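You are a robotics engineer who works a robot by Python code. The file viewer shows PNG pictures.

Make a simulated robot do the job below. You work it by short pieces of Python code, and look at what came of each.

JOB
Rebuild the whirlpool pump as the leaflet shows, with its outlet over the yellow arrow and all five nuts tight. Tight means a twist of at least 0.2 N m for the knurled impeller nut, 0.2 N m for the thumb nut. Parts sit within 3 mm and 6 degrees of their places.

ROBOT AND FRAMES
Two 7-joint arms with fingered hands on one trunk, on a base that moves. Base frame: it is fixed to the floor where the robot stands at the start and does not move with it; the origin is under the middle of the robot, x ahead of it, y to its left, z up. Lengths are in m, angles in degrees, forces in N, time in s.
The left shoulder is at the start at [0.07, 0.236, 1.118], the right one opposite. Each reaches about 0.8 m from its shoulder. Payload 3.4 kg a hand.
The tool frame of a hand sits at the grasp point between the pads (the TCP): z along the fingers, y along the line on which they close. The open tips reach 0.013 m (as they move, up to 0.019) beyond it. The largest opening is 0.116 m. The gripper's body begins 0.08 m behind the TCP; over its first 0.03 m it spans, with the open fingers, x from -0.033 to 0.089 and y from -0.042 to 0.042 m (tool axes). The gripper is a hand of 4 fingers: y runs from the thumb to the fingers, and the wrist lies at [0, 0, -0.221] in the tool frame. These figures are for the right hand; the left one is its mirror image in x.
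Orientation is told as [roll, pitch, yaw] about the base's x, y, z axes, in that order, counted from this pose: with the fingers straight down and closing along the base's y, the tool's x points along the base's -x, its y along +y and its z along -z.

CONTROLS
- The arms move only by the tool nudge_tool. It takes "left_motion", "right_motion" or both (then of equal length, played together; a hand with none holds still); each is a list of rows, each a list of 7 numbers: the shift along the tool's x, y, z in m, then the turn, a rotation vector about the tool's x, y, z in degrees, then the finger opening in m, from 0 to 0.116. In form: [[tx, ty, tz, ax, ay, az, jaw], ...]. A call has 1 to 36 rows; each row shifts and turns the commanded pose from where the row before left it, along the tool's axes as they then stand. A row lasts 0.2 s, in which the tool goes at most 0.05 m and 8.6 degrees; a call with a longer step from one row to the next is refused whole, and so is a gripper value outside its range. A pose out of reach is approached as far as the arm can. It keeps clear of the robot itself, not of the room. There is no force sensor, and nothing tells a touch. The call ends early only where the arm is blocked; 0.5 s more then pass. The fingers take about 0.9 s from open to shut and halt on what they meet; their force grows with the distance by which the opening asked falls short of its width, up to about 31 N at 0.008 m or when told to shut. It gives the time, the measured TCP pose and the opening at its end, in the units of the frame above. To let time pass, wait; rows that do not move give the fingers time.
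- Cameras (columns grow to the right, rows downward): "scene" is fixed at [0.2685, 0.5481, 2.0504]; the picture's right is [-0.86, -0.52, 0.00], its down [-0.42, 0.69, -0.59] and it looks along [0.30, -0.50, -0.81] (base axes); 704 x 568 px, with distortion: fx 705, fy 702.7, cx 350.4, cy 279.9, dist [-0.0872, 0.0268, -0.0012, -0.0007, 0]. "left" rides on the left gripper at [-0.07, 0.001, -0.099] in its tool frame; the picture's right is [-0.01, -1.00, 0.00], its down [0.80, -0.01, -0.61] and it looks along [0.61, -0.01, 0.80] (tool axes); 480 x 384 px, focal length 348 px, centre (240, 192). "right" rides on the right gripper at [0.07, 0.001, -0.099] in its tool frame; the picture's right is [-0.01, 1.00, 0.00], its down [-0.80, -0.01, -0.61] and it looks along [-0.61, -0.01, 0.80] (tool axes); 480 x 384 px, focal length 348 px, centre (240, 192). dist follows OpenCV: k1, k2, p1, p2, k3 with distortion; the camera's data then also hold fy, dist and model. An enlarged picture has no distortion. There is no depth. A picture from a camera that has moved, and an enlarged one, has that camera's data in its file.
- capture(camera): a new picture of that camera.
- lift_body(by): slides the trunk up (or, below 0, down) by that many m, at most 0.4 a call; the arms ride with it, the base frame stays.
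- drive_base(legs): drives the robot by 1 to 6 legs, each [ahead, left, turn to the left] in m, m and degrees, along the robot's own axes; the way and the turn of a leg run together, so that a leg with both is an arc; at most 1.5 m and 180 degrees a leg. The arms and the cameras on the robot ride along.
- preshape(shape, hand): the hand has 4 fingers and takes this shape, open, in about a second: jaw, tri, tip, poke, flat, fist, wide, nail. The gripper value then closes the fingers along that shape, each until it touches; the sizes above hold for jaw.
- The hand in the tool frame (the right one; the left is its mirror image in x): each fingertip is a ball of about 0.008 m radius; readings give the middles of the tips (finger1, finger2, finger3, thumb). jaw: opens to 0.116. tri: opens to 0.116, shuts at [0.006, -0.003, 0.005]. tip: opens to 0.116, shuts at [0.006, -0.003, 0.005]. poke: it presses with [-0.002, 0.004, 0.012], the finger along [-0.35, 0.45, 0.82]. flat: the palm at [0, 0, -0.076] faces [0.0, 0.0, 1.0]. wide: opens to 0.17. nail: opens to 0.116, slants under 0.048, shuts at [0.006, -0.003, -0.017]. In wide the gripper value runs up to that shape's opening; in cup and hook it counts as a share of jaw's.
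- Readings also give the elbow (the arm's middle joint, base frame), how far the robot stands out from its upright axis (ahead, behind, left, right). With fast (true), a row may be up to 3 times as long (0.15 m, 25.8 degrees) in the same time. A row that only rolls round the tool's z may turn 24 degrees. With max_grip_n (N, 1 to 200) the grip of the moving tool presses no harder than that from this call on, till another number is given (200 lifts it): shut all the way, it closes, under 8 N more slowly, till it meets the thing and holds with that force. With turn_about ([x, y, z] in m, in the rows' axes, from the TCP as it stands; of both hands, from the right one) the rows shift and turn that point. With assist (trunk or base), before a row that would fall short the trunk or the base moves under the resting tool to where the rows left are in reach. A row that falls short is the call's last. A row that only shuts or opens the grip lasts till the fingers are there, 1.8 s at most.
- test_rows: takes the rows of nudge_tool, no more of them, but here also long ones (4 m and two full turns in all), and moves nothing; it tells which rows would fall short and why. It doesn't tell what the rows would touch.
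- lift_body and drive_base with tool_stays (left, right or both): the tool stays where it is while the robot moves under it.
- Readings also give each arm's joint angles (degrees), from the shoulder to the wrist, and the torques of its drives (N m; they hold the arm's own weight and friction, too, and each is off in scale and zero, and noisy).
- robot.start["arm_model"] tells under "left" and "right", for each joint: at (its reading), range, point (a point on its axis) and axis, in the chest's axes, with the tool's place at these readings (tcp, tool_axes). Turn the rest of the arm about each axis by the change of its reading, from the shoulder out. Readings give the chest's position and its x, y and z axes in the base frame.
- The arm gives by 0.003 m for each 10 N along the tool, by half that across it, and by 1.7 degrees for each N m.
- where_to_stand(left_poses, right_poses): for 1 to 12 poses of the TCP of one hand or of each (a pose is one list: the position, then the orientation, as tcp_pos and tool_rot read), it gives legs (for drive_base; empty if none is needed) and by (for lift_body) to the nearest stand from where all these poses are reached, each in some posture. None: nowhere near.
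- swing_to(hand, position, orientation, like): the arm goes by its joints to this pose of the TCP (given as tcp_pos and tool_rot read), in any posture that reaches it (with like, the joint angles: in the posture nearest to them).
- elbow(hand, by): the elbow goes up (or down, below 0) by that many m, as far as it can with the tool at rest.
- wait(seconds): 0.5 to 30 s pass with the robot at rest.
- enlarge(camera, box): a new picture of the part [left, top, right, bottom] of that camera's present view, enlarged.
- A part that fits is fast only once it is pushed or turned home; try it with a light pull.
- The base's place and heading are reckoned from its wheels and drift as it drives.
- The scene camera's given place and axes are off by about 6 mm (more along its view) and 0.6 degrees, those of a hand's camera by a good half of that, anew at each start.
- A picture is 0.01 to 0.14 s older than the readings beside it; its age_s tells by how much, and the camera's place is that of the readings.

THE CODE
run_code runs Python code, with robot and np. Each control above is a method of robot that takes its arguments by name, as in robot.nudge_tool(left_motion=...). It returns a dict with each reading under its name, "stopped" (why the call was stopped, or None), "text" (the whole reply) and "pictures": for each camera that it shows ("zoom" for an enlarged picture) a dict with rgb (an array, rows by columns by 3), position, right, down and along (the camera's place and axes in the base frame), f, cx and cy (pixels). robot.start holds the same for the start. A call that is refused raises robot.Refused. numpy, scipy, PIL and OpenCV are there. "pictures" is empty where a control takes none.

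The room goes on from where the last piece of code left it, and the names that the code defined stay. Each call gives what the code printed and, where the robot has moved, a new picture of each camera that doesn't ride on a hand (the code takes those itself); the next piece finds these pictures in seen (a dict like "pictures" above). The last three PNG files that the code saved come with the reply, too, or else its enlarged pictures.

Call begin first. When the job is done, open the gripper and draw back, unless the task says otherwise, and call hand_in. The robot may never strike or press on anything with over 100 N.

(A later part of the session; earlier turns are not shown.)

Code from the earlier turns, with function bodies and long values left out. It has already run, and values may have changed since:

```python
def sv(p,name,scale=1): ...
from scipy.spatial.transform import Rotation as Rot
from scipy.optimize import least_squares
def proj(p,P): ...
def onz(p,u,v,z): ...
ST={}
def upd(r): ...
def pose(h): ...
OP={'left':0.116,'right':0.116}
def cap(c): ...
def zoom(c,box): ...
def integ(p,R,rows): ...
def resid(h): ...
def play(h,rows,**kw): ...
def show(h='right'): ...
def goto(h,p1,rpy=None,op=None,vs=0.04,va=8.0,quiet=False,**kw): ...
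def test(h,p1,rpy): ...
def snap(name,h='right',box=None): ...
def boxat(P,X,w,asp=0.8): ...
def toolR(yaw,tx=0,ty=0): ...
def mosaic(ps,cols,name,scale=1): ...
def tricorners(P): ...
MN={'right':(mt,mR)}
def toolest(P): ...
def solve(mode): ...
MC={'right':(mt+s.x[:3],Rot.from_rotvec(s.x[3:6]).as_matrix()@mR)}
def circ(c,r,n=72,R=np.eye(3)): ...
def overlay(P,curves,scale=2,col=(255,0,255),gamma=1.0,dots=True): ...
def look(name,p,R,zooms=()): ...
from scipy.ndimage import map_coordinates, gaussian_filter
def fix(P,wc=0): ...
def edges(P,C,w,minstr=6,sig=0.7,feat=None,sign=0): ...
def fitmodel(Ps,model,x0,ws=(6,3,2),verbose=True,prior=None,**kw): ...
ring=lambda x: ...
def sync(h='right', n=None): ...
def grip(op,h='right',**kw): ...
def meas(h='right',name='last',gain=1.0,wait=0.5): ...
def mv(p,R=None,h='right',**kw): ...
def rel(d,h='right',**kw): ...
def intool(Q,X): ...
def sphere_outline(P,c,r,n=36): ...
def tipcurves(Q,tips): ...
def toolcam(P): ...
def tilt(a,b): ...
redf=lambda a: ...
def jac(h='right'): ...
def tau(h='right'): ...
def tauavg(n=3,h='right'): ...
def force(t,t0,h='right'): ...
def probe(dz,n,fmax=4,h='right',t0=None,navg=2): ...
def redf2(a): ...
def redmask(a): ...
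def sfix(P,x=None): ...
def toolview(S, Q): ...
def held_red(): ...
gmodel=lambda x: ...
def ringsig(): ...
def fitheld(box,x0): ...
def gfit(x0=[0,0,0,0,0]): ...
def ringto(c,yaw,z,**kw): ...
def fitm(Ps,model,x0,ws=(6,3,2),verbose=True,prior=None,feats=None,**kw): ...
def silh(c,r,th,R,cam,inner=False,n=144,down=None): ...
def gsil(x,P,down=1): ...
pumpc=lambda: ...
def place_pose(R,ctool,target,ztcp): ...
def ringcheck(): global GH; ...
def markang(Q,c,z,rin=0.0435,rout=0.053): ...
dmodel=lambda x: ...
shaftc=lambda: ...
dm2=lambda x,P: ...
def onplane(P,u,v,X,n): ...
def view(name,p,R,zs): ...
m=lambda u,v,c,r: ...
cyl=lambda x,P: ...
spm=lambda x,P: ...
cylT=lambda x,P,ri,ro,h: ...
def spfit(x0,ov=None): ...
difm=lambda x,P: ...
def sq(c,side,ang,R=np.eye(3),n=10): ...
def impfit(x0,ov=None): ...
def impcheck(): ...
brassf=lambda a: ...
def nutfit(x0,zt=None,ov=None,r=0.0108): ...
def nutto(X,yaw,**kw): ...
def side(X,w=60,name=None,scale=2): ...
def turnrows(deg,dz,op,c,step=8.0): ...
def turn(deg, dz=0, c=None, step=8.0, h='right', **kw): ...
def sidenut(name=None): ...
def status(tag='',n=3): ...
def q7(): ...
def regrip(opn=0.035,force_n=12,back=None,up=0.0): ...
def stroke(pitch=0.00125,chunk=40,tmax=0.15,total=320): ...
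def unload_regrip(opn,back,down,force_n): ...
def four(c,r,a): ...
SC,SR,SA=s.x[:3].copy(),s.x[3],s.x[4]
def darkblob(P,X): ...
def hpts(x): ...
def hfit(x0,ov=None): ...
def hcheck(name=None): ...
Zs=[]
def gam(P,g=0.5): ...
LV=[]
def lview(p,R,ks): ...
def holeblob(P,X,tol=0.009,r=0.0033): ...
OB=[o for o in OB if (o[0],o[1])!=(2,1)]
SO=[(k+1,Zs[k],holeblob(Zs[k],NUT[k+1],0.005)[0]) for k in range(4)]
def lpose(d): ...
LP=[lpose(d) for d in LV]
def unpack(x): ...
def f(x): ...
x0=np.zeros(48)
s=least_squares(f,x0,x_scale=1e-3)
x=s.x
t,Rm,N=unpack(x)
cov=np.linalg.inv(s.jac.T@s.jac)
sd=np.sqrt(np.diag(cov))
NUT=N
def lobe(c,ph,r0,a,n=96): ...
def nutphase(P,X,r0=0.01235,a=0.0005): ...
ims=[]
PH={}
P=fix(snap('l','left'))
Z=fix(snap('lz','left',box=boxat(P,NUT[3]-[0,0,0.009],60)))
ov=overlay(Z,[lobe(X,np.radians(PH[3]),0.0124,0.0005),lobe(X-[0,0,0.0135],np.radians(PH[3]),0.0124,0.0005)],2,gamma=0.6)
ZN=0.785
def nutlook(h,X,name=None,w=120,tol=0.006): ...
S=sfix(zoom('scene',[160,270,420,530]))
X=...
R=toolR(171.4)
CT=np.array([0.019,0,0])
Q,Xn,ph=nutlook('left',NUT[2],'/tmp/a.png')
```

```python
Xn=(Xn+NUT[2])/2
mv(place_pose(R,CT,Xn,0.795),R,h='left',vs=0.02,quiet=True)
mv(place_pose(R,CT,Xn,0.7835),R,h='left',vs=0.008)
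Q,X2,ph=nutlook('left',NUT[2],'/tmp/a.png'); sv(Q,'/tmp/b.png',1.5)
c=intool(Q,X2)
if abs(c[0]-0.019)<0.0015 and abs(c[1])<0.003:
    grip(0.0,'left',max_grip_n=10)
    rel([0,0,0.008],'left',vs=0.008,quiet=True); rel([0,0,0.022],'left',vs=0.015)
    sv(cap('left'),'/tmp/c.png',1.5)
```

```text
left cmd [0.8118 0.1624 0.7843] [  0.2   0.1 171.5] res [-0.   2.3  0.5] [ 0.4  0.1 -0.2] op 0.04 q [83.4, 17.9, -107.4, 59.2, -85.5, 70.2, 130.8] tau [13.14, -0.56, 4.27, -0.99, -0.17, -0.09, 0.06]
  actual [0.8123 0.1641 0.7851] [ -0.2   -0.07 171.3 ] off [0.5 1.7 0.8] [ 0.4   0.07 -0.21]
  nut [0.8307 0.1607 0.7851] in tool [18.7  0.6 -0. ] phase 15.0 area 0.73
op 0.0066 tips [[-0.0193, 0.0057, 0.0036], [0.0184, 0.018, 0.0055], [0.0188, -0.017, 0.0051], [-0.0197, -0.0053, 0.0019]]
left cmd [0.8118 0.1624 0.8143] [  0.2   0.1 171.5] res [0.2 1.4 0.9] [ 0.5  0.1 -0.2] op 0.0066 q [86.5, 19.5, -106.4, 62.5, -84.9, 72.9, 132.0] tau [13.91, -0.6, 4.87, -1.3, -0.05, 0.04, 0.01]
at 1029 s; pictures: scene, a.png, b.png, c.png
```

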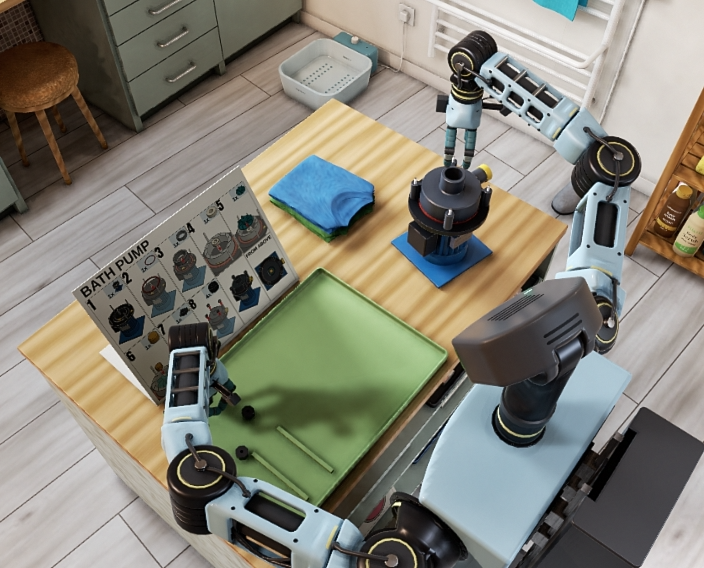

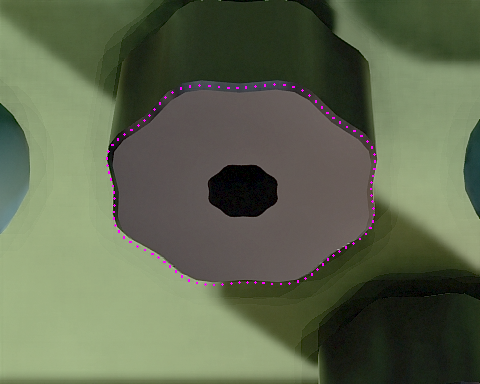

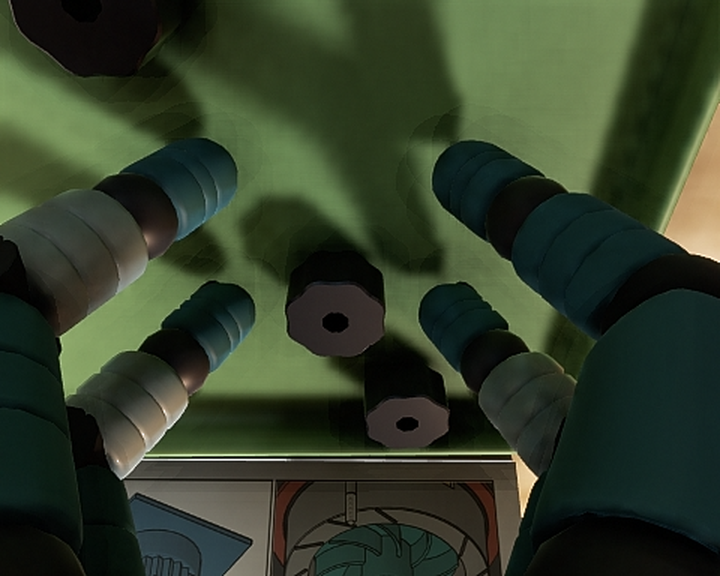

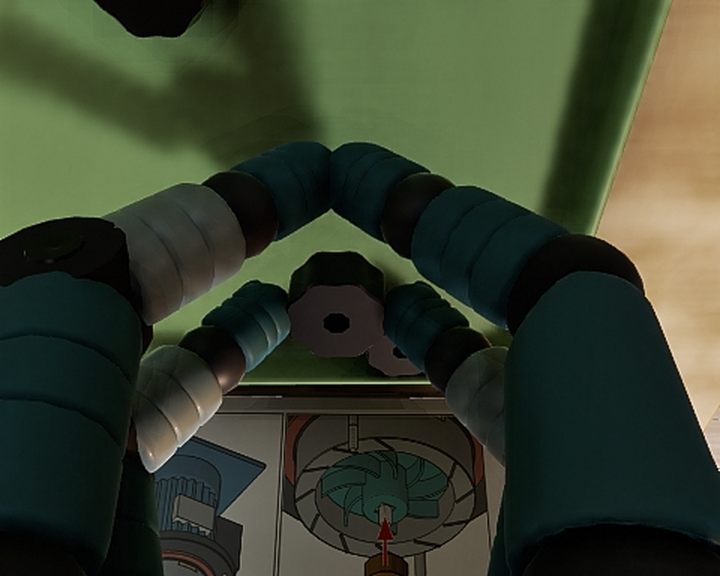

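```python
def lput(R,CT,dest,zg):
    mv(place_pose(R,CT,dest,0.815),R,h='left',vs=0.025,quiet=True)
    mv(place_pose(R,CT,dest,zg+0.008),R,h='left',vs=0.012,quiet=True); meas('left',gain=0.7)
    mv(place_pose(R,CT,dest,zg-0.0005),R,h='left',vs=0.004,quiet=True); meas('left',gain=0)
    grip(0.038,'left'); rel([0,0,0.012],'left',vs=0.008,quiet=True); rel([0,0,0.02],'left',quiet=True)
    return nutlook('left',np.array([dest[0],dest[1],ZN]),'/tmp/a.png')
Q,X,ph=lput(R,CT,(0.70,-0.06),0.7848)
NUT[2]=X; PH[2]=ph
R=toolR(174.5)
mv(place_pose(R,CT,(0.80,0.13),0.825),R,h='left',quiet=True)
mv(place_pose(R,CT,NUT[1],0.82),R,h='left',vs=0.02)
Q,Xn,ph=nutlook('left',NUT[1],'/tmp/b.png'); sv({'rgb':gam(Q,0.7)},'/tmp/c.png',2)
```

```text
actual [ 0.6814 -0.0573  0.7913] [  0.27  -0.1  171.78] off [ 0.6  1.6 -0.2] [0.22 0.16 0.06]
  actual [ 0.6812 -0.0587  0.7847] [ -0.03   0.27 171.25] off [ 0.6  1.6 -0.2] [0.22 0.16 0.06]
op 0.0388 tips [[-0.019, 0.0274, 0.0051], [0.0188, 0.0271, 0.0048], [0.0189, -0.0267, 0.0039], [-0.0188, -0.0273, 0.0039]]
  actual [ 0.6826 -0.0579  0.8162] [ -0.11   0.18 171.25] off [ 2.   0.8 -0.3] [ 0.3  -0.03 -0.09]
  nut [ 0.6997 -0.061   0.785 ] in tool [17.2  0.5 31.3] phase 16.5 area 0.78
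left cmd [0.8519 0.1754 0.8203] [  0.3  -0.  174.6] res [ 1.5 -0.4  1.6] [0.1 0.2 0.2] op 0.0389 q [84.6, 13.2, -104.5, 44.1, -81.9, 75.3, 123.4] tau [14.67, 0.29, 3.35, -1.31, -0.18, -0.08, 0.06]
  actual [0.8533 0.176  0.8218] [  0.1   -0.07 174.83] off [1.4 0.5 1.5] [0.2  0.05 0.24]
  nut [0.8727 0.1734 0.7851] in tool [19.6  0.7 36.7] phase 19.5 area 0.83
at 1044 s; pictures: scene, a.png, b.png, c.png
```

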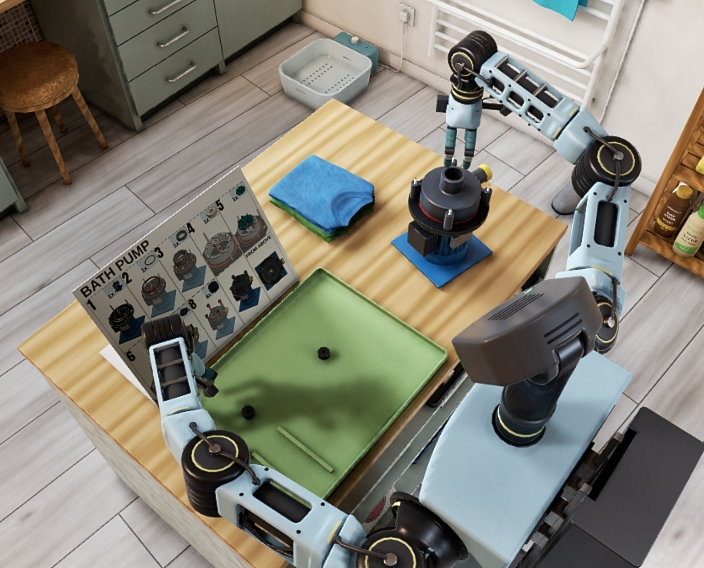

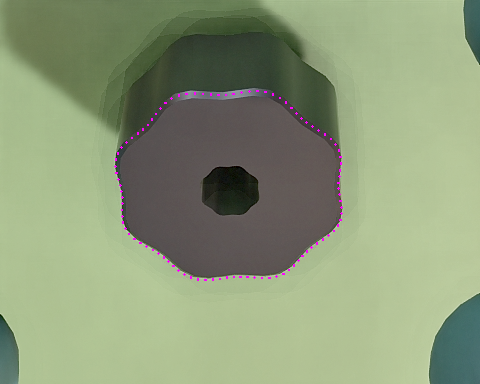

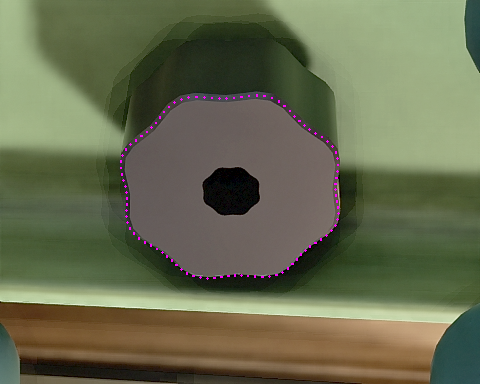

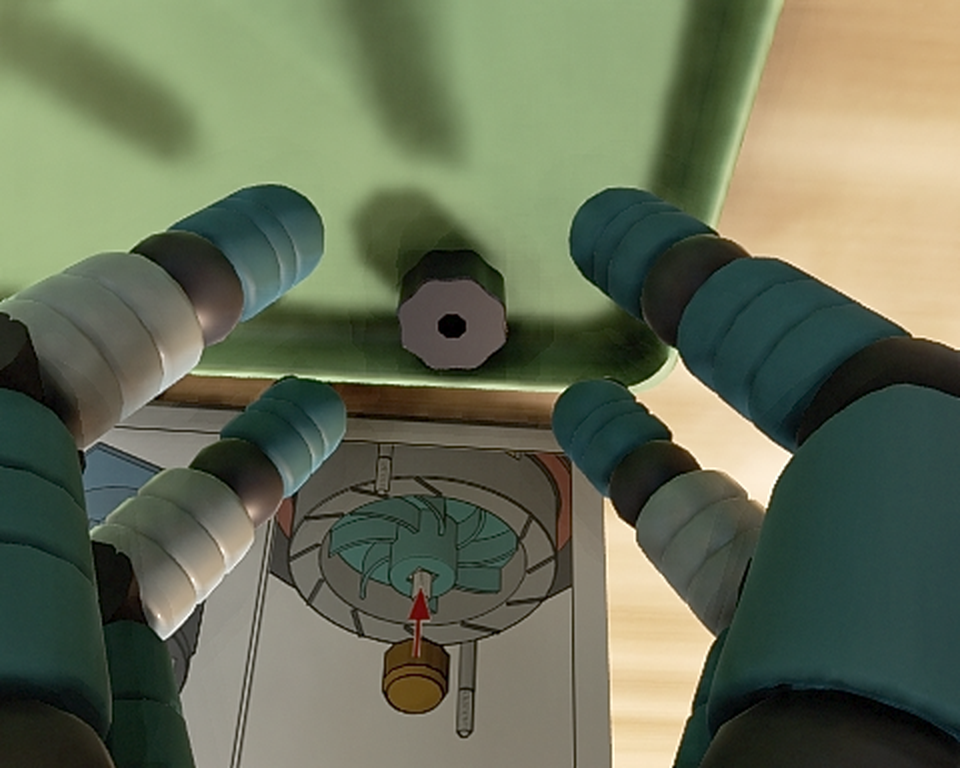

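```python
def lpick(k,R,CT,Xn):
    mv(place_pose(R,CT,Xn,0.797),R,h='left',vs=0.015,quiet=True); meas('left',gain=0.6)
    mv(place_pose(R,CT,Xn,0.7845),R,h='left',vs=0.006,quiet=True)
    Q,X2,ph=nutlook('left',NUT[k],'/tmp/b.png'); c=intool(Q,X2)
    if not(abs(c[0]-CT[0])<0.0018 and abs(c[1])<0.003): print('off'); return None
    r=grip(0.0,'left',max_grip_n=10)
    rel([0,0,0.008],'left',vs=0.008,quiet=True); rel([0,0,0.024],'left',vs=0.015)
    sv({'rgb':gam(cap('left'),0.7)},'/tmp/c.png',1.5)
    ft=np.array(ST['left_fingertips']); j=np.sign(ft[:,0])==np.sign(CT[0]); w=np.abs(ft[j,1]).sum(); print('width',w)
    return Q['ep'][2] if w>0.03 else None
zg=lpick(1,R,CT,Xn)
if zg:
    mv(place_pose(R,CT,(0.80,0.12),0.82),R,h='left',vs=0.02,quiet=True)
    Q,X,ph=lput(R,CT,(0.62,-0.05),zg); NUT[1]=X; PH[1]=ph
```

```text
actual [0.854  0.1758 0.7951] [  0.03  -0.15 174.32] off [1.5 0.9 0.4] [0.2  0.14 0.13]
  actual [0.8513 0.1762 0.7846] [  0.01  -0.17 174.27] off [-0.9  1.8  0.5] [ 0.2   0.31 -0.1 ]
  nut [0.8714 0.1742 0.7851] in tool [20.2 -0.  -0.6] phase 19.5 area 0.73
op 0.0055 tips [[-0.0186, 0.0048, 0.0053], [0.0187, 0.0172, 0.0035], [0.0188, -0.0197, 0.0032], [-0.0193, -0.0058, 0.0037]]
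left cmd [0.8523 0.1744 0.8161] [  0.2   0.2 174.4] res [ 0.2  2.1 -0.4] [ 0.2  0.3 -0.1] op 0.0055 q [84.3, 13.3, -104.5, 44.5, -82.4, 74.9, 123.3] tau [14.53, -0.76, 3.83, -1.4, -0.06, 0.04, -0.03]
width 0.0369
  actual [ 0.6018 -0.0483  0.7926] [ -0.13   0.26 174.61] off [-0.4  1.7  0.5] [ 0.27  0.12 -0.02]
  actual [ 0.6015 -0.0477  0.7834] [  0.17   0.04 174.72] off [-0.4  1.7  0.5] [ 0.27  0.12 -0.02]
op 0.0373 tips [[-0.0194, 0.0253, 0.005], [0.019, 0.0278, 0.0053], [0.0189, -0.0276, 0.0041], [-0.0181, -0.0266, 0.005]]
  actual [ 0.6023 -0.0487  0.8158] [  0.19  -0.02 174.66] off [0.8 1.2 0.2] [0.08 0.16 0.14]
  nut [ 0.624  -0.0496  0.785 ] in tool [21.7 -1.2 30.8] phase 18.0 area 0.75
at 1063 s; pictures: scene, b.png, c.png, a.png
```

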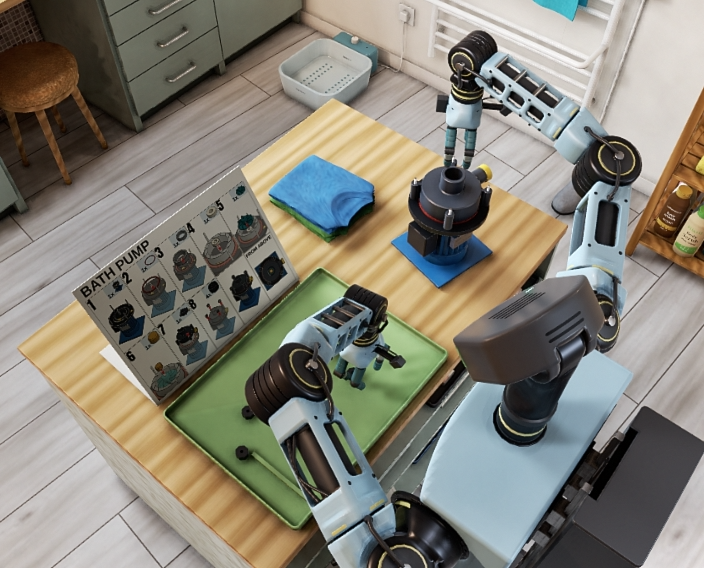

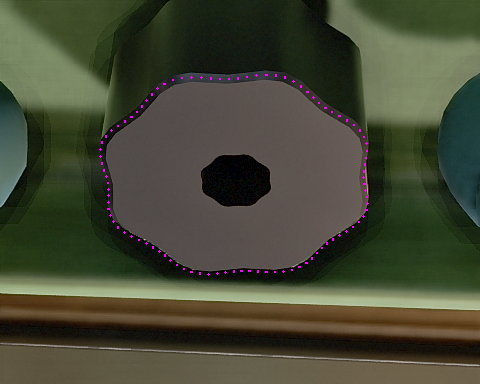

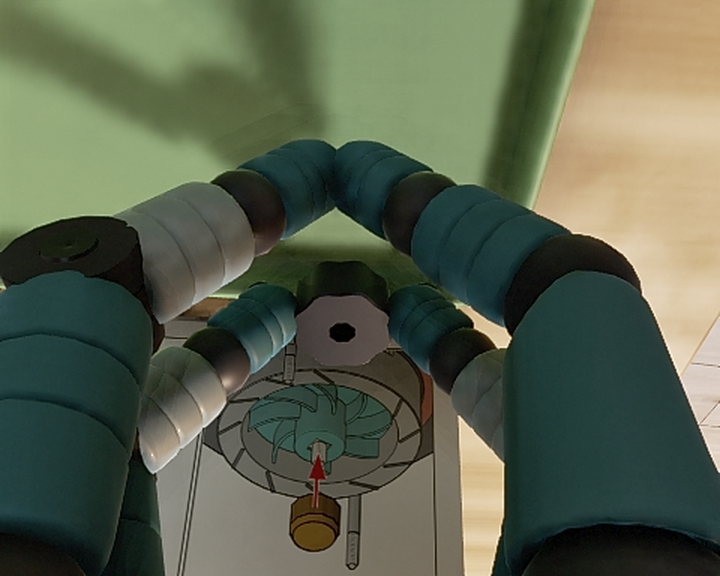

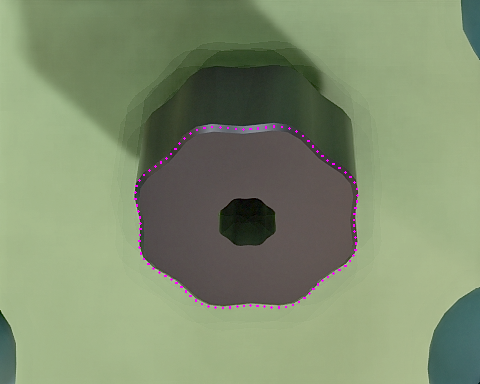

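```python
R=toolR(171.4); CT=np.array([0.019,0,0])
mv(place_pose(R,CT,NUT[3],0.818),R,h='left',quiet=True)
Q,Xn,ph=nutlook('left',NUT[3])
zg=lpick(3,R,CT,(Xn+NUT[3])/2)
if zg:
    Q,X,ph=lput(R,CT,(0.71,0.025),zg); NUT[3]=X; PH[3]=ph
    R=toolR(172.7); CT=np.array([-0.019,0,0])
    mv(place_pose(R,CT,NUT[4],0.82),R,h='left',quiet=True)
    Q,Xn,ph=nutlook('left',NUT[4],'/tmp/b.png'); sv({'rgb':gam(Q,0.7)},'/tmp/c.png',1.5)
```

```text
actual [0.7372 0.1356 0.8155] [ -0.25   0.01 171.39] off [ 1.2  2.9 -2.2] [0.32 0.11 0.12]
  nut [0.7547 0.1304 0.7851] in tool [18.1  2.7 30.5] phase 13.5 area 0.80
  actual [0.7358 0.1332 0.7976] [  0.07   0.3  171.38] off [ 0.9  2.8 -1.9] [ 0.25 -0.06  0.11]
  actual [0.7352 0.132  0.7854] [  0.34  -0.18 171.45] off [-0.2  1.2 -1. ] [-0.05  0.17  0.15]
  nut [0.7551 0.1304 0.7851] in tool [19.9 -1.3  0.3] phase 15.0 area 0.73
op 0.0047 tips [[-0.0187, 0.0057, 0.0051], [0.0188, 0.0168, 0.004], [0.0191, -0.0198, 0.0045], [-0.0185, -0.0044, 0.0041]]
left cmd [0.7355 0.1308 0.8184] [  0.3  -0.  171.3] res [ 0.1  3.3 -0.4] [-0. -0.  0.] op 0.0048 q [104.3, 16.5, -129.5, 84.7, -69.8, 57.0, 146.8] tau [12.82, 0.49, 4.68, -2.43, -0.05, 0.05, -0.02]
width 0.0366
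  actual [0.693  0.0278 0.7932] [ -0.11   0.16 171.39] off [ 1.   1.1 -1.1] [0.01 0.04 0.14]
  actual [0.6919 0.027  0.7856] [ -0.06   0.1  171.37] off [ 1.   1.1 -1.1] [0.01 0.04 0.14]
op 0.0378 tips [[-0.0194, 0.0269, 0.005], [0.0191, 0.0281, 0.0049], [0.0192, -0.0276, 0.0049], [-0.0186, -0.0275, 0.0053]]
  actual [0.6885 0.0282 0.8173] [ -0.08   0.13 171.4 ] off [-1.7  1.5 -0.7] [ 0.06 -0.09  0.14]
  nut [0.7109 0.0245 0.785 ] in tool [22.7  0.4 32.4] phase 13.5 area 0.79
  actual [0.7361 0.2031 0.8204] [  0.14  -0.31 172.66] off [-0.3  0.8 -0.3] [-0.04  0.23  0.1 ]
  nut [0.7149 0.2058 0.7851] in tool [-21.2  -0.   35.4] phase 16.5 area 0.91
at 1081 s; pictures: scene, a.png, b.png, c.png
```

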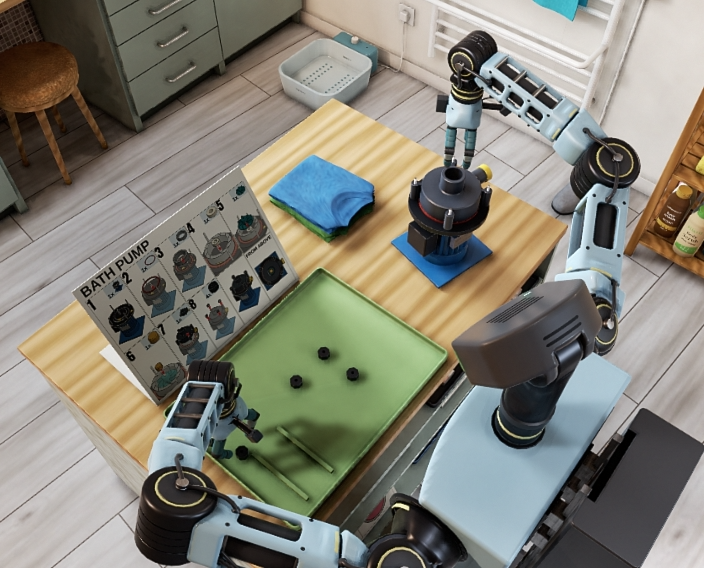

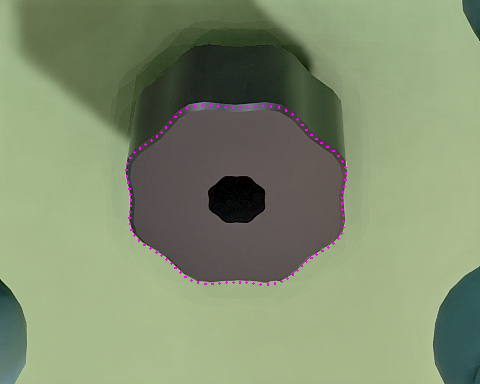

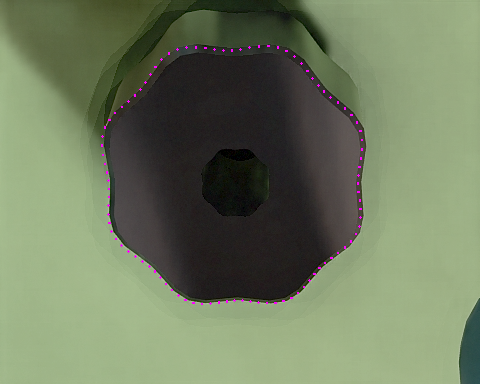

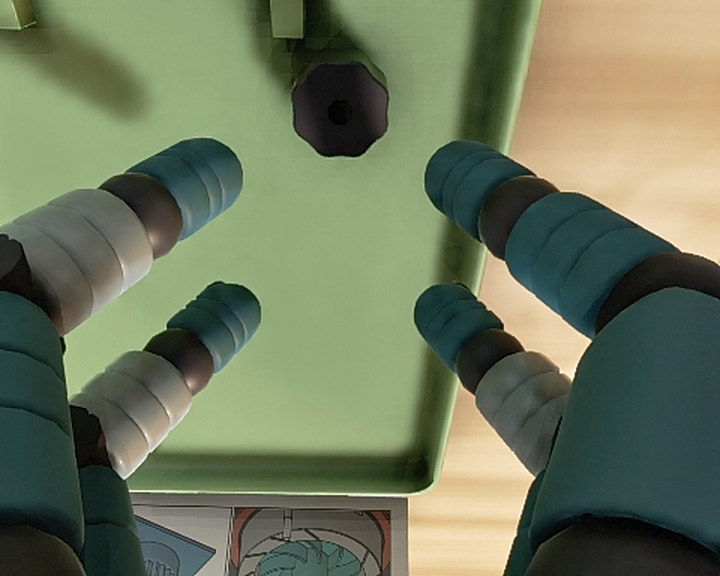

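```python
zg=lpick(4,R,CT,(Xn+NUT[4])/2)
if zg:
    Q,X,ph=lput(R,CT,(0.625,0.04),zg); NUT[4]=X; PH[4]=ph
    goto('left',[0.62,0.12,0.90],toolR(150,0,0),op=0.116,quiet=True)
    goto('left',[0.56,0.33,1.08],toolR(88,0,30))
print(NUT,PH)
```

```text
actual [0.7354 0.2044 0.7969] [ -0.18   0.16 172.71] off [ 0.4  1.3 -0.4] [0.05 0.13 0.11]
  actual [0.7339 0.2031 0.7849] [ -0.21   0.18 172.73] off [ 0.1  0.8 -0. ] [ 0.24 -0.07  0.14]
  nut [0.7152 0.2053 0.7851] in tool [-18.8   0.2  -0.2] phase 15.0 area 0.86
op 0.0164 tips [[-0.0192, 0.0197, 0.0055], [0.019, 0.0087, 0.0052], [0.0194, -0.0096, 0.0052], [-0.0191, -0.0195, 0.0054]]
left cmd [0.7338 0.2023 0.8169] [  0.    0.1 172.6] res [-0.5  2.2 -0.5] [ 0.2 -0.1  0.1] op 0.0152 q [100.1, 32.3, -124.0, 93.1, -82.3, 61.3, 147.1] tau [12.06, -0.47, 5.24, -1.7, -0.03, 0.03, 0.0]
width 0.038
  actual [0.6443 0.0372 0.7924] [  0.26  -0.   172.73] off [ 0.4  0.5 -0.4] [ 0.06 -0.05  0.16]
  actual [0.6443 0.0379 0.784 ] [  0.23   0.05 172.73] off [ 0.4  0.5 -0.4] [ 0.06 -0.05  0.16]
op 0.0396 tips [[-0.0194, 0.0277, 0.0041], [0.019, 0.0254, 0.0043], [0.0191, -0.0262, 0.004], [-0.0189, -0.0277, 0.0044]]
  actual [0.6445 0.0386 0.8164] [ -0.07  -0.34 172.69] off [ 1.1  1.6 -0.4] [0.17 0.28 0.15]
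  nut [0.6253 0.0395 0.785 ] in tool [-18.9   1.7  31.5] phase 16.5 area 0.83
left cmd [0.56 0.33 1.08] [-0. 30. 88.] res [1.1 0.1 1.3] [-0.  -0.1  0.1] op 0.1147 q [128.8, 100.7, -98.9, 134.2, -52.5, 93.3, 49.3] tau [3.27, -5.54, 4.47, -1.82, 0.2, -0.29, 0.05]
{1: array([ 0.624 , -0.0496,  0.785 ]), 2: array([ 0.6997, -0.061 ,  0.785 ]), 3: array([0.7109, 0.0245, 0.785 ]), 4: array([0.6253, 0.0395, 0.785 ])} {1: np.float64(18.0), 2: np.float64(16.5), 3: np.float64(13.5), 4: np.float64(16.5)}
at 1099 s; pictures: scene, b.png, c.png, a.png
```

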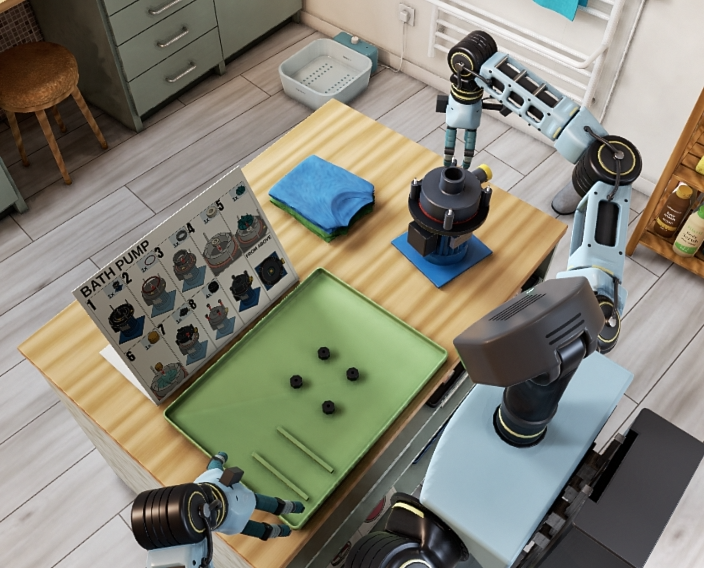

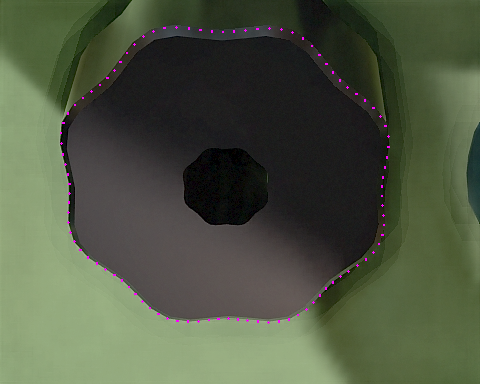

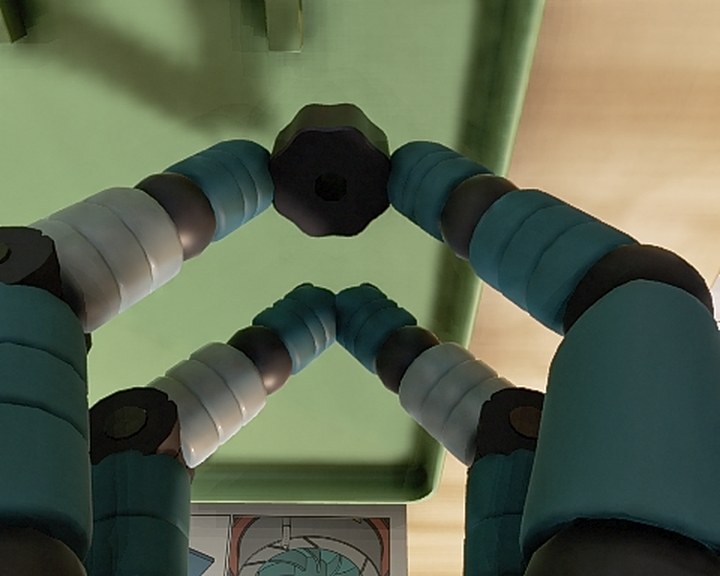

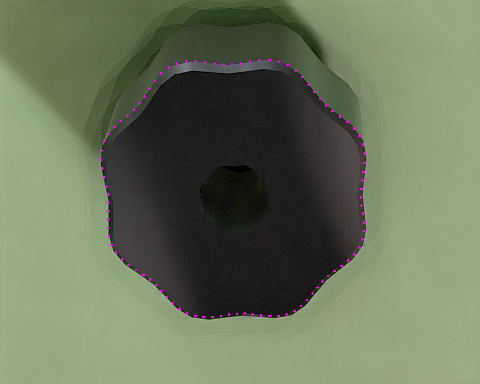

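```python
AR=np.array([SC[0]+0.078*np.cos(np.radians(248)),SC[1]+0.078*np.sin(np.radians(248)),0.9238])
R=toolR(10,0,-25); print(R[:,2], R@MC['right'][1][2])
p=np.array([0.50,-0.55,1.03]); print(test('right',p,R), p+R@MC['right'][0], p+R@np.array([0,0,-0.221]))
goto('right',[0.54,-0.52,1.08],toolR(15),op=0.116,quiet=True)
goto('right',p,R)
Q=meas(); Z=snap('z',box=boxat(Q,AR+[0,0,0.015],220)); sv({'rgb':gam(Z,0.8)[::-1,::-1]},'/tmp/a.png',2)
```

```text
[ 0.4162  0.0734 -0.9063] [ 0.8717  0.1485 -0.467 ]
every row is in reach [ 0.3912 -0.565   1.093 ] [ 0.408  -0.5662  1.2303]
right cmd [ 0.5  -0.55  1.03] [ -0. -25.  10.] res [-0.3 -2.9 13.6] [-0.5  0.1 -0.5] op 0.1153 q [144.2, 106.8, -109.7, 82.0, -93.2, 100.8, 50.8] tau [3.58, -10.93, 4.83, 1.27, 0.22, -0.26, 0.03]
  actual [ 0.499  -0.5523  1.0432] [ -0.38 -24.77   9.73] off [-1.  -2.3 13.2] [-0.38  0.16 -0.43]
at 1103 s; pictures: scene, a.png
```

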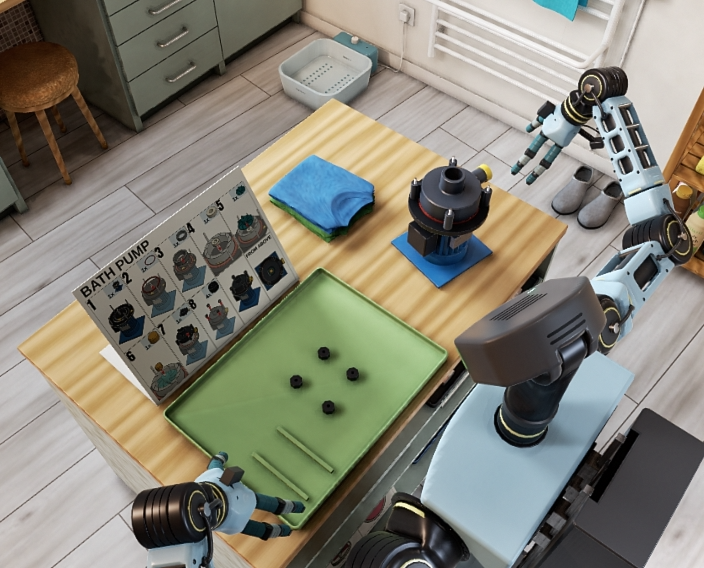

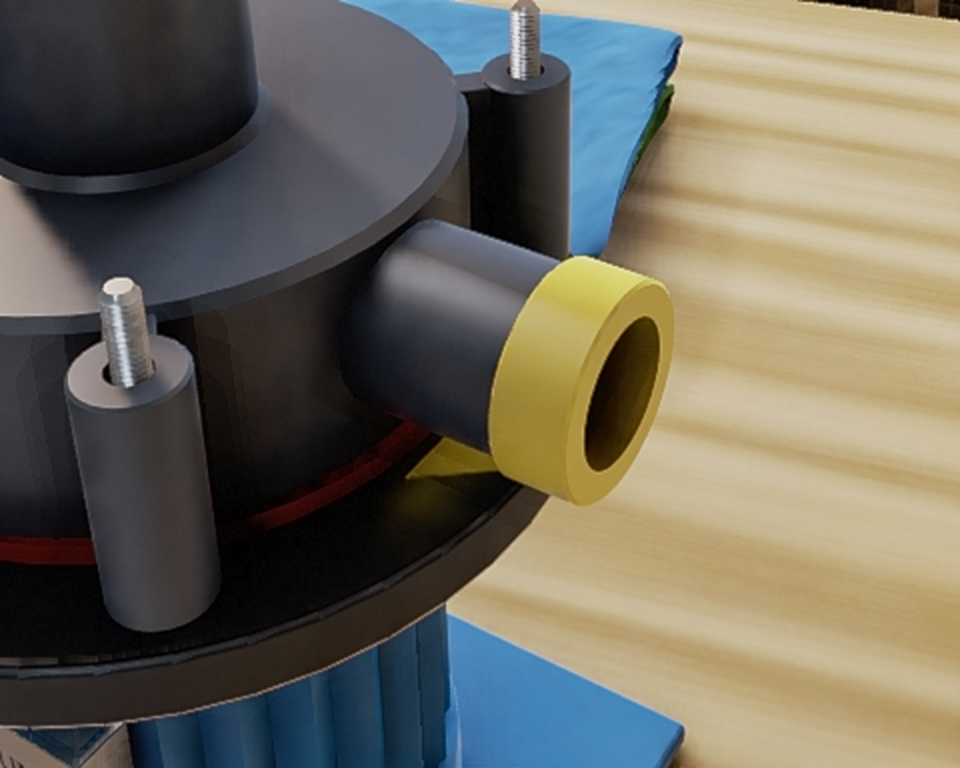

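```python
goto('right',[0.52,-0.45,1.09],toolR(20),quiet=True)
goto('right',[0.56,-0.20,1.06],toolR(90),quiet=True)
goto('right',[0.60,-0.05,0.98],toolR(130))
print(ST['right_elbow'])
ims=[]
for sh in ['tri','tip']:
    upd(robot.preshape(shape=sh,hand='right')); print(sh,ST['right_opening'],ST['right_fingertips']); OP['right']=0.116
    for op in [0.04,0.024]:
        grip(op); ims.append(cap('right')['rgb']); 
        PL=cap('left'); ims.append(zoom('left',boxat(PL,pose('right')[0]+[0,0,0.04],220))['rgb'][::-1,::-1])
mosaic(ims,4,'/tmp/a.png')
```

```text
right cmd [ 0.6  -0.05  0.98] [  0.   0. 130.] res [ 3.1 -0.9 11.4] [-0.3  0.2 -0.4] op 0.1153 q [-46.2, 145.9, 54.5, 117.3, -60.6, 69.6, 18.6] tau [10.16, 0.26, 4.31, -2.69, -0.16, -0.1, -0.03]
[0.4289, -0.283, 1.3089]
tri 0.1153 [[0.0187, 0.0661, 0.0048], [-0.0191, 0.0658, 0.005], [-0.0193, -0.0665, 0.0048], [0.0195, -0.067, 0.0036]]
op 0.0388 tips [[0.0186, 0.0278, 0.0058], [-0.0191, 0.0283, 0.0053], [-0.0188, -0.0273, 0.0054], [0.0188, -0.028, 0.0047]]
op 0.0234 tips [[0.0183, 0.0193, 0.0047], [-0.0187, 0.019, 0.0039], [-0.0191, -0.0188, 0.0036], [0.0199, -0.0201, 0.0046]]
tip 0.1154 [[0.0187, 0.0645, 0.0043], [-0.019, 0.0635, 0.0045], [-0.0193, -0.0649, 0.0047], [0.0198, -0.0649, 0.0052]]
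op 0.0386 tips [[0.0188, 0.027, 0.0046], [-0.0187, 0.0278, 0.0049], [-0.0197, -0.026, 0.0047], [0.0186, -0.0282, 0.005]]
op 0.0231 tips [[0.0192, 0.017, 0.0049], [-0.0192, 0.0186, 0.0033], [-0.0183, -0.0176, 0.0039], [0.0187, -0.0191, 0.0049]]
at 1119 s; pictures: scene, a.png
```

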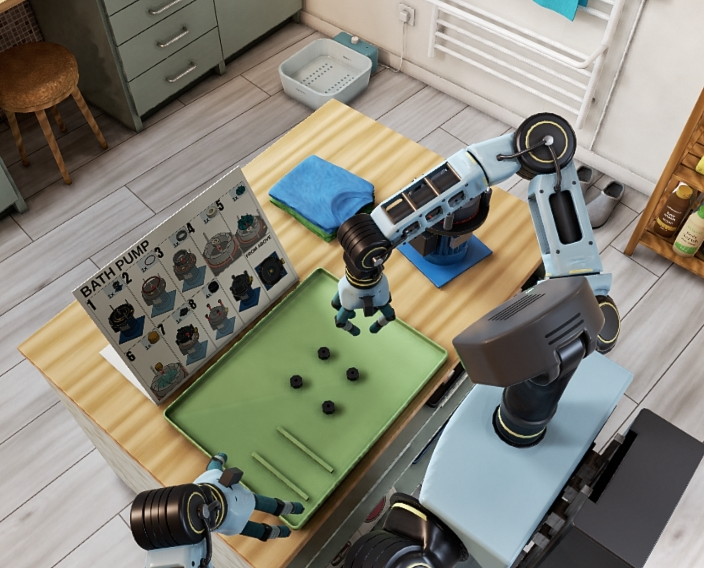

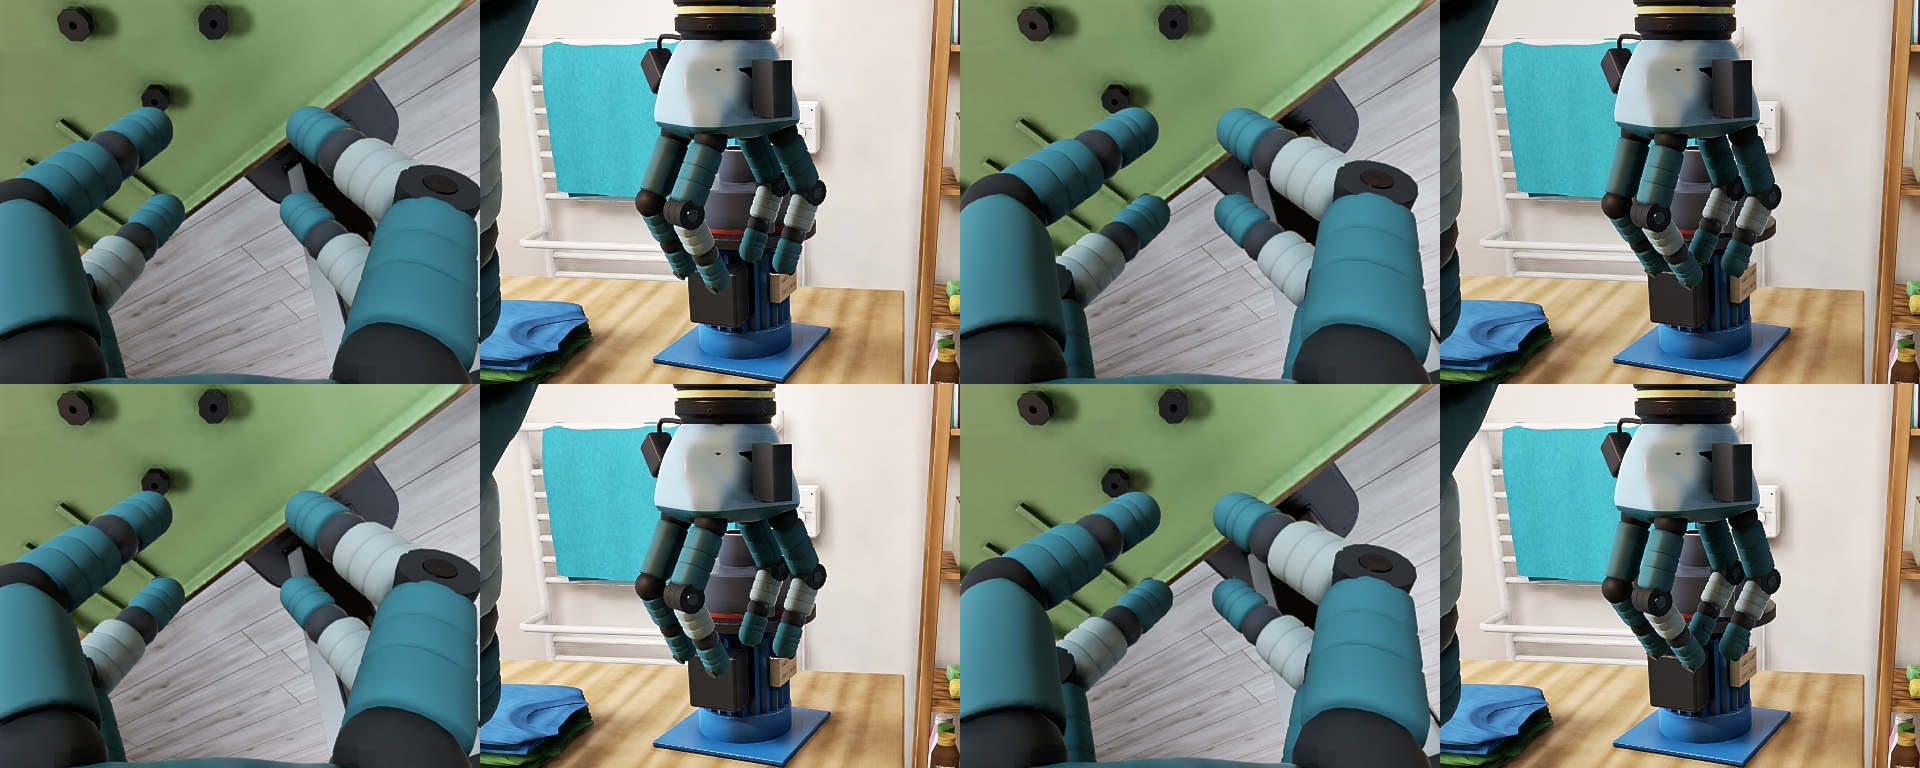

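```python
upd(robot.preshape(shape='jaw',hand='right')); OP['right']=0.116
goto('right',[0.57,-0.05,0.98],toolR(88),op=0.031)
ims=[]
for op in [0.031,0.022]:
    grip(op); Q=meas(); PL=fix(snap('l','left')); Z=fix(snap('lz','left',box=boxat(PL,Q['ep']+[0,0,0.015],110)))
    T=toolview(Z,Q)
    cur=[np.array([[0.019,y,z] for y in np.arange(-0.06,0.0601,0.002)]) for z in (0.01,0,-0.01,-0.02,-0.03)]+[np.array([[0.019,y,z] for z in np.arange(-0.04,0.0151,0.002)]) for y in (-0.05,-0.04,-0.03,0,0.03,0.04,0.05)]
    ims.append(overlay(T,cur,2)[::-1,::-1]); print(T['position'])
mosaic(ims,2,'/tmp/a.png')
```

```text
right cmd [ 0.57 -0.05  0.98] [ 0.  0. 88.] res [ 3.  -2.9 10.2] [-0.3  0.1 -0.3] op 0.0315 q [-44.3, 142.3, 54.9, 124.3, -61.7, 69.4, 64.4] tau [9.15, 1.22, 4.52, -3.05, 0.03, 0.07, -0.05]
op 0.0298 tips [[0.0196, 0.0234, 0.0052], [-0.0186, 0.0231, 0.0047], [-0.019, -0.0222, 0.0059], [0.0192, -0.0231, 0.005]]
  actual [ 0.5734 -0.0531  0.9905] [ 0.14  0.28 87.78] off [ 3.4 -3.1 10.5] [-0.28  0.15 -0.22]
[-0.4892  0.0241 -0.1419]
op 0.0179 tips [[0.0186, 0.0074, 0.0006], [-0.0189, 0.0078, 0.0011], [-0.0186, -0.0085, 0.0011], [0.0191, -0.0122, 0.0024]]
  actual [ 0.5734 -0.0531  0.9905] [ 0.14  0.28 87.78] off [ 3.4 -3.1 10.5] [-0.28  0.15 -0.22]
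[-0.4892  0.0241 -0.1419]
at 1124 s; pictures: scene, a.png
```

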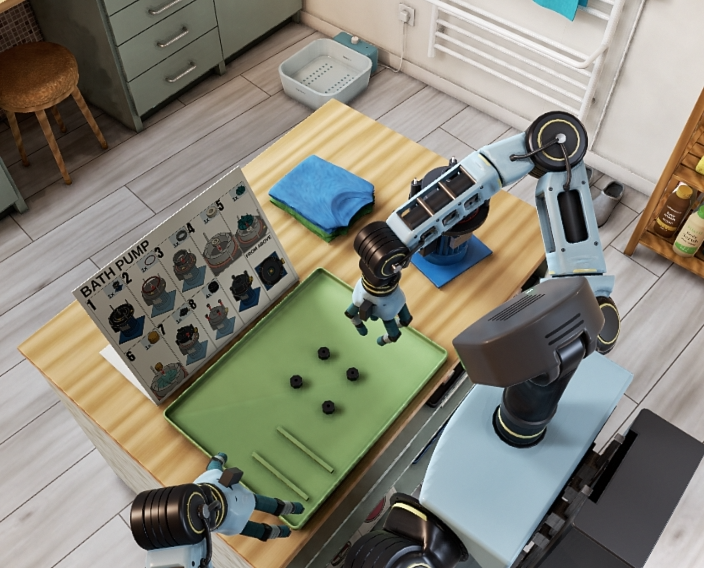

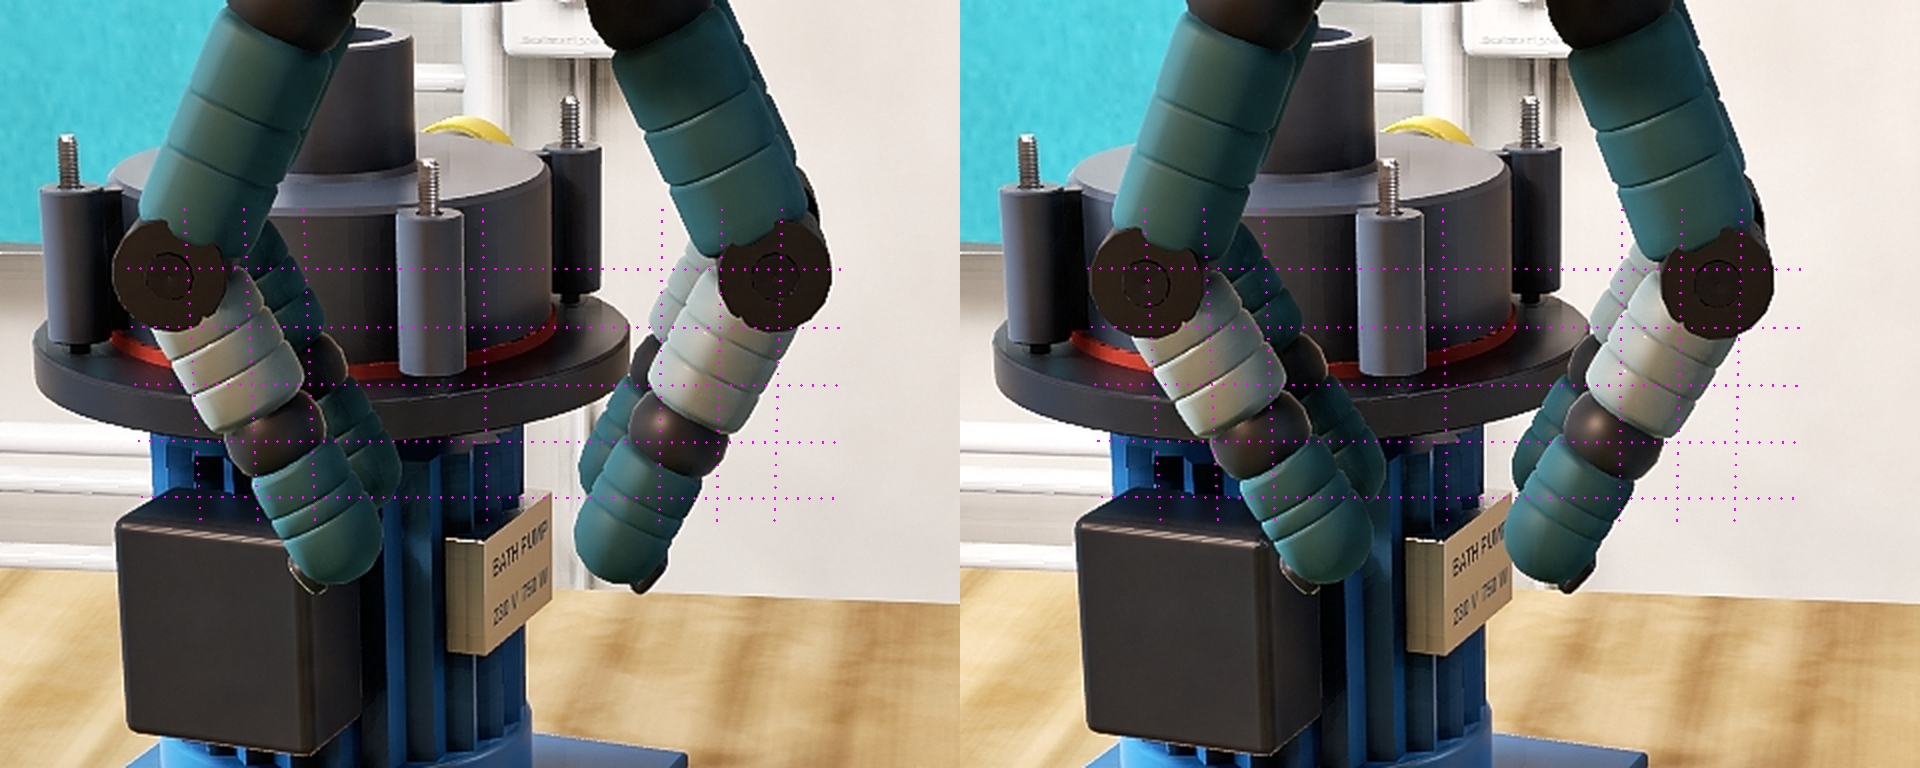

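```python
def rhover(k,yaw,CT):
    R=toolR(yaw); mv(place_pose(R,CT,NUT[k],0.86),R,op=0.038,quiet=True); meas(gain=1)
    mv(place_pose(R,CT,NUT[k],0.815),R,vs=0.02,quiet=True)
    Q,Xn,ph=nutlook('right',NUT[k],'/tmp/a.png'); print('elbow',ST['right_elbow'],'q',ST['right_joint angles']); return Q,Xn,ph
CT=np.array([0.019,0,0])
Q,Xn,ph=rhover(1,130.5,CT); sv(Q,'/tmp/b.png',1.5)
```

```text
!! ['right hand out of reach, approached as far as the arm can: row 5 (row 5: joint 1, 2 at its end (1 is at the shoulder); short by 0.006 m and 2.0 degrees)']
  actual [ 0.6023 -0.0394  0.8867] [  0.09   0.1  121.64] off [-0.6  0.5 -0.1] [ 0.01 -0.01 -0.06]
!! ['right hand out of reach, approached as far as the arm can: row 1 (row 1: joint 1, 2 at its end (1 is at the shoulder); short by 0.015 m and 2.0 degrees)']
  actual [ 0.6026 -0.0401  0.8837] [ -0.21   0.02 122.05] off [ 0.4 -0.1  0.2] [-0.06  0.07 -0.05]
  nut [ 0.6228 -0.049   0.785 ] in tool [ 18.2 -12.1  98.7] phase 18.0 area 0.91
elbow [0.4727, -0.286, 1.2379] q [-65.8, 146.9, 55.8, 117.7, -80.6, 63.0, 36.2]
at 1127 s; pictures: scene, a.png, b.png
```

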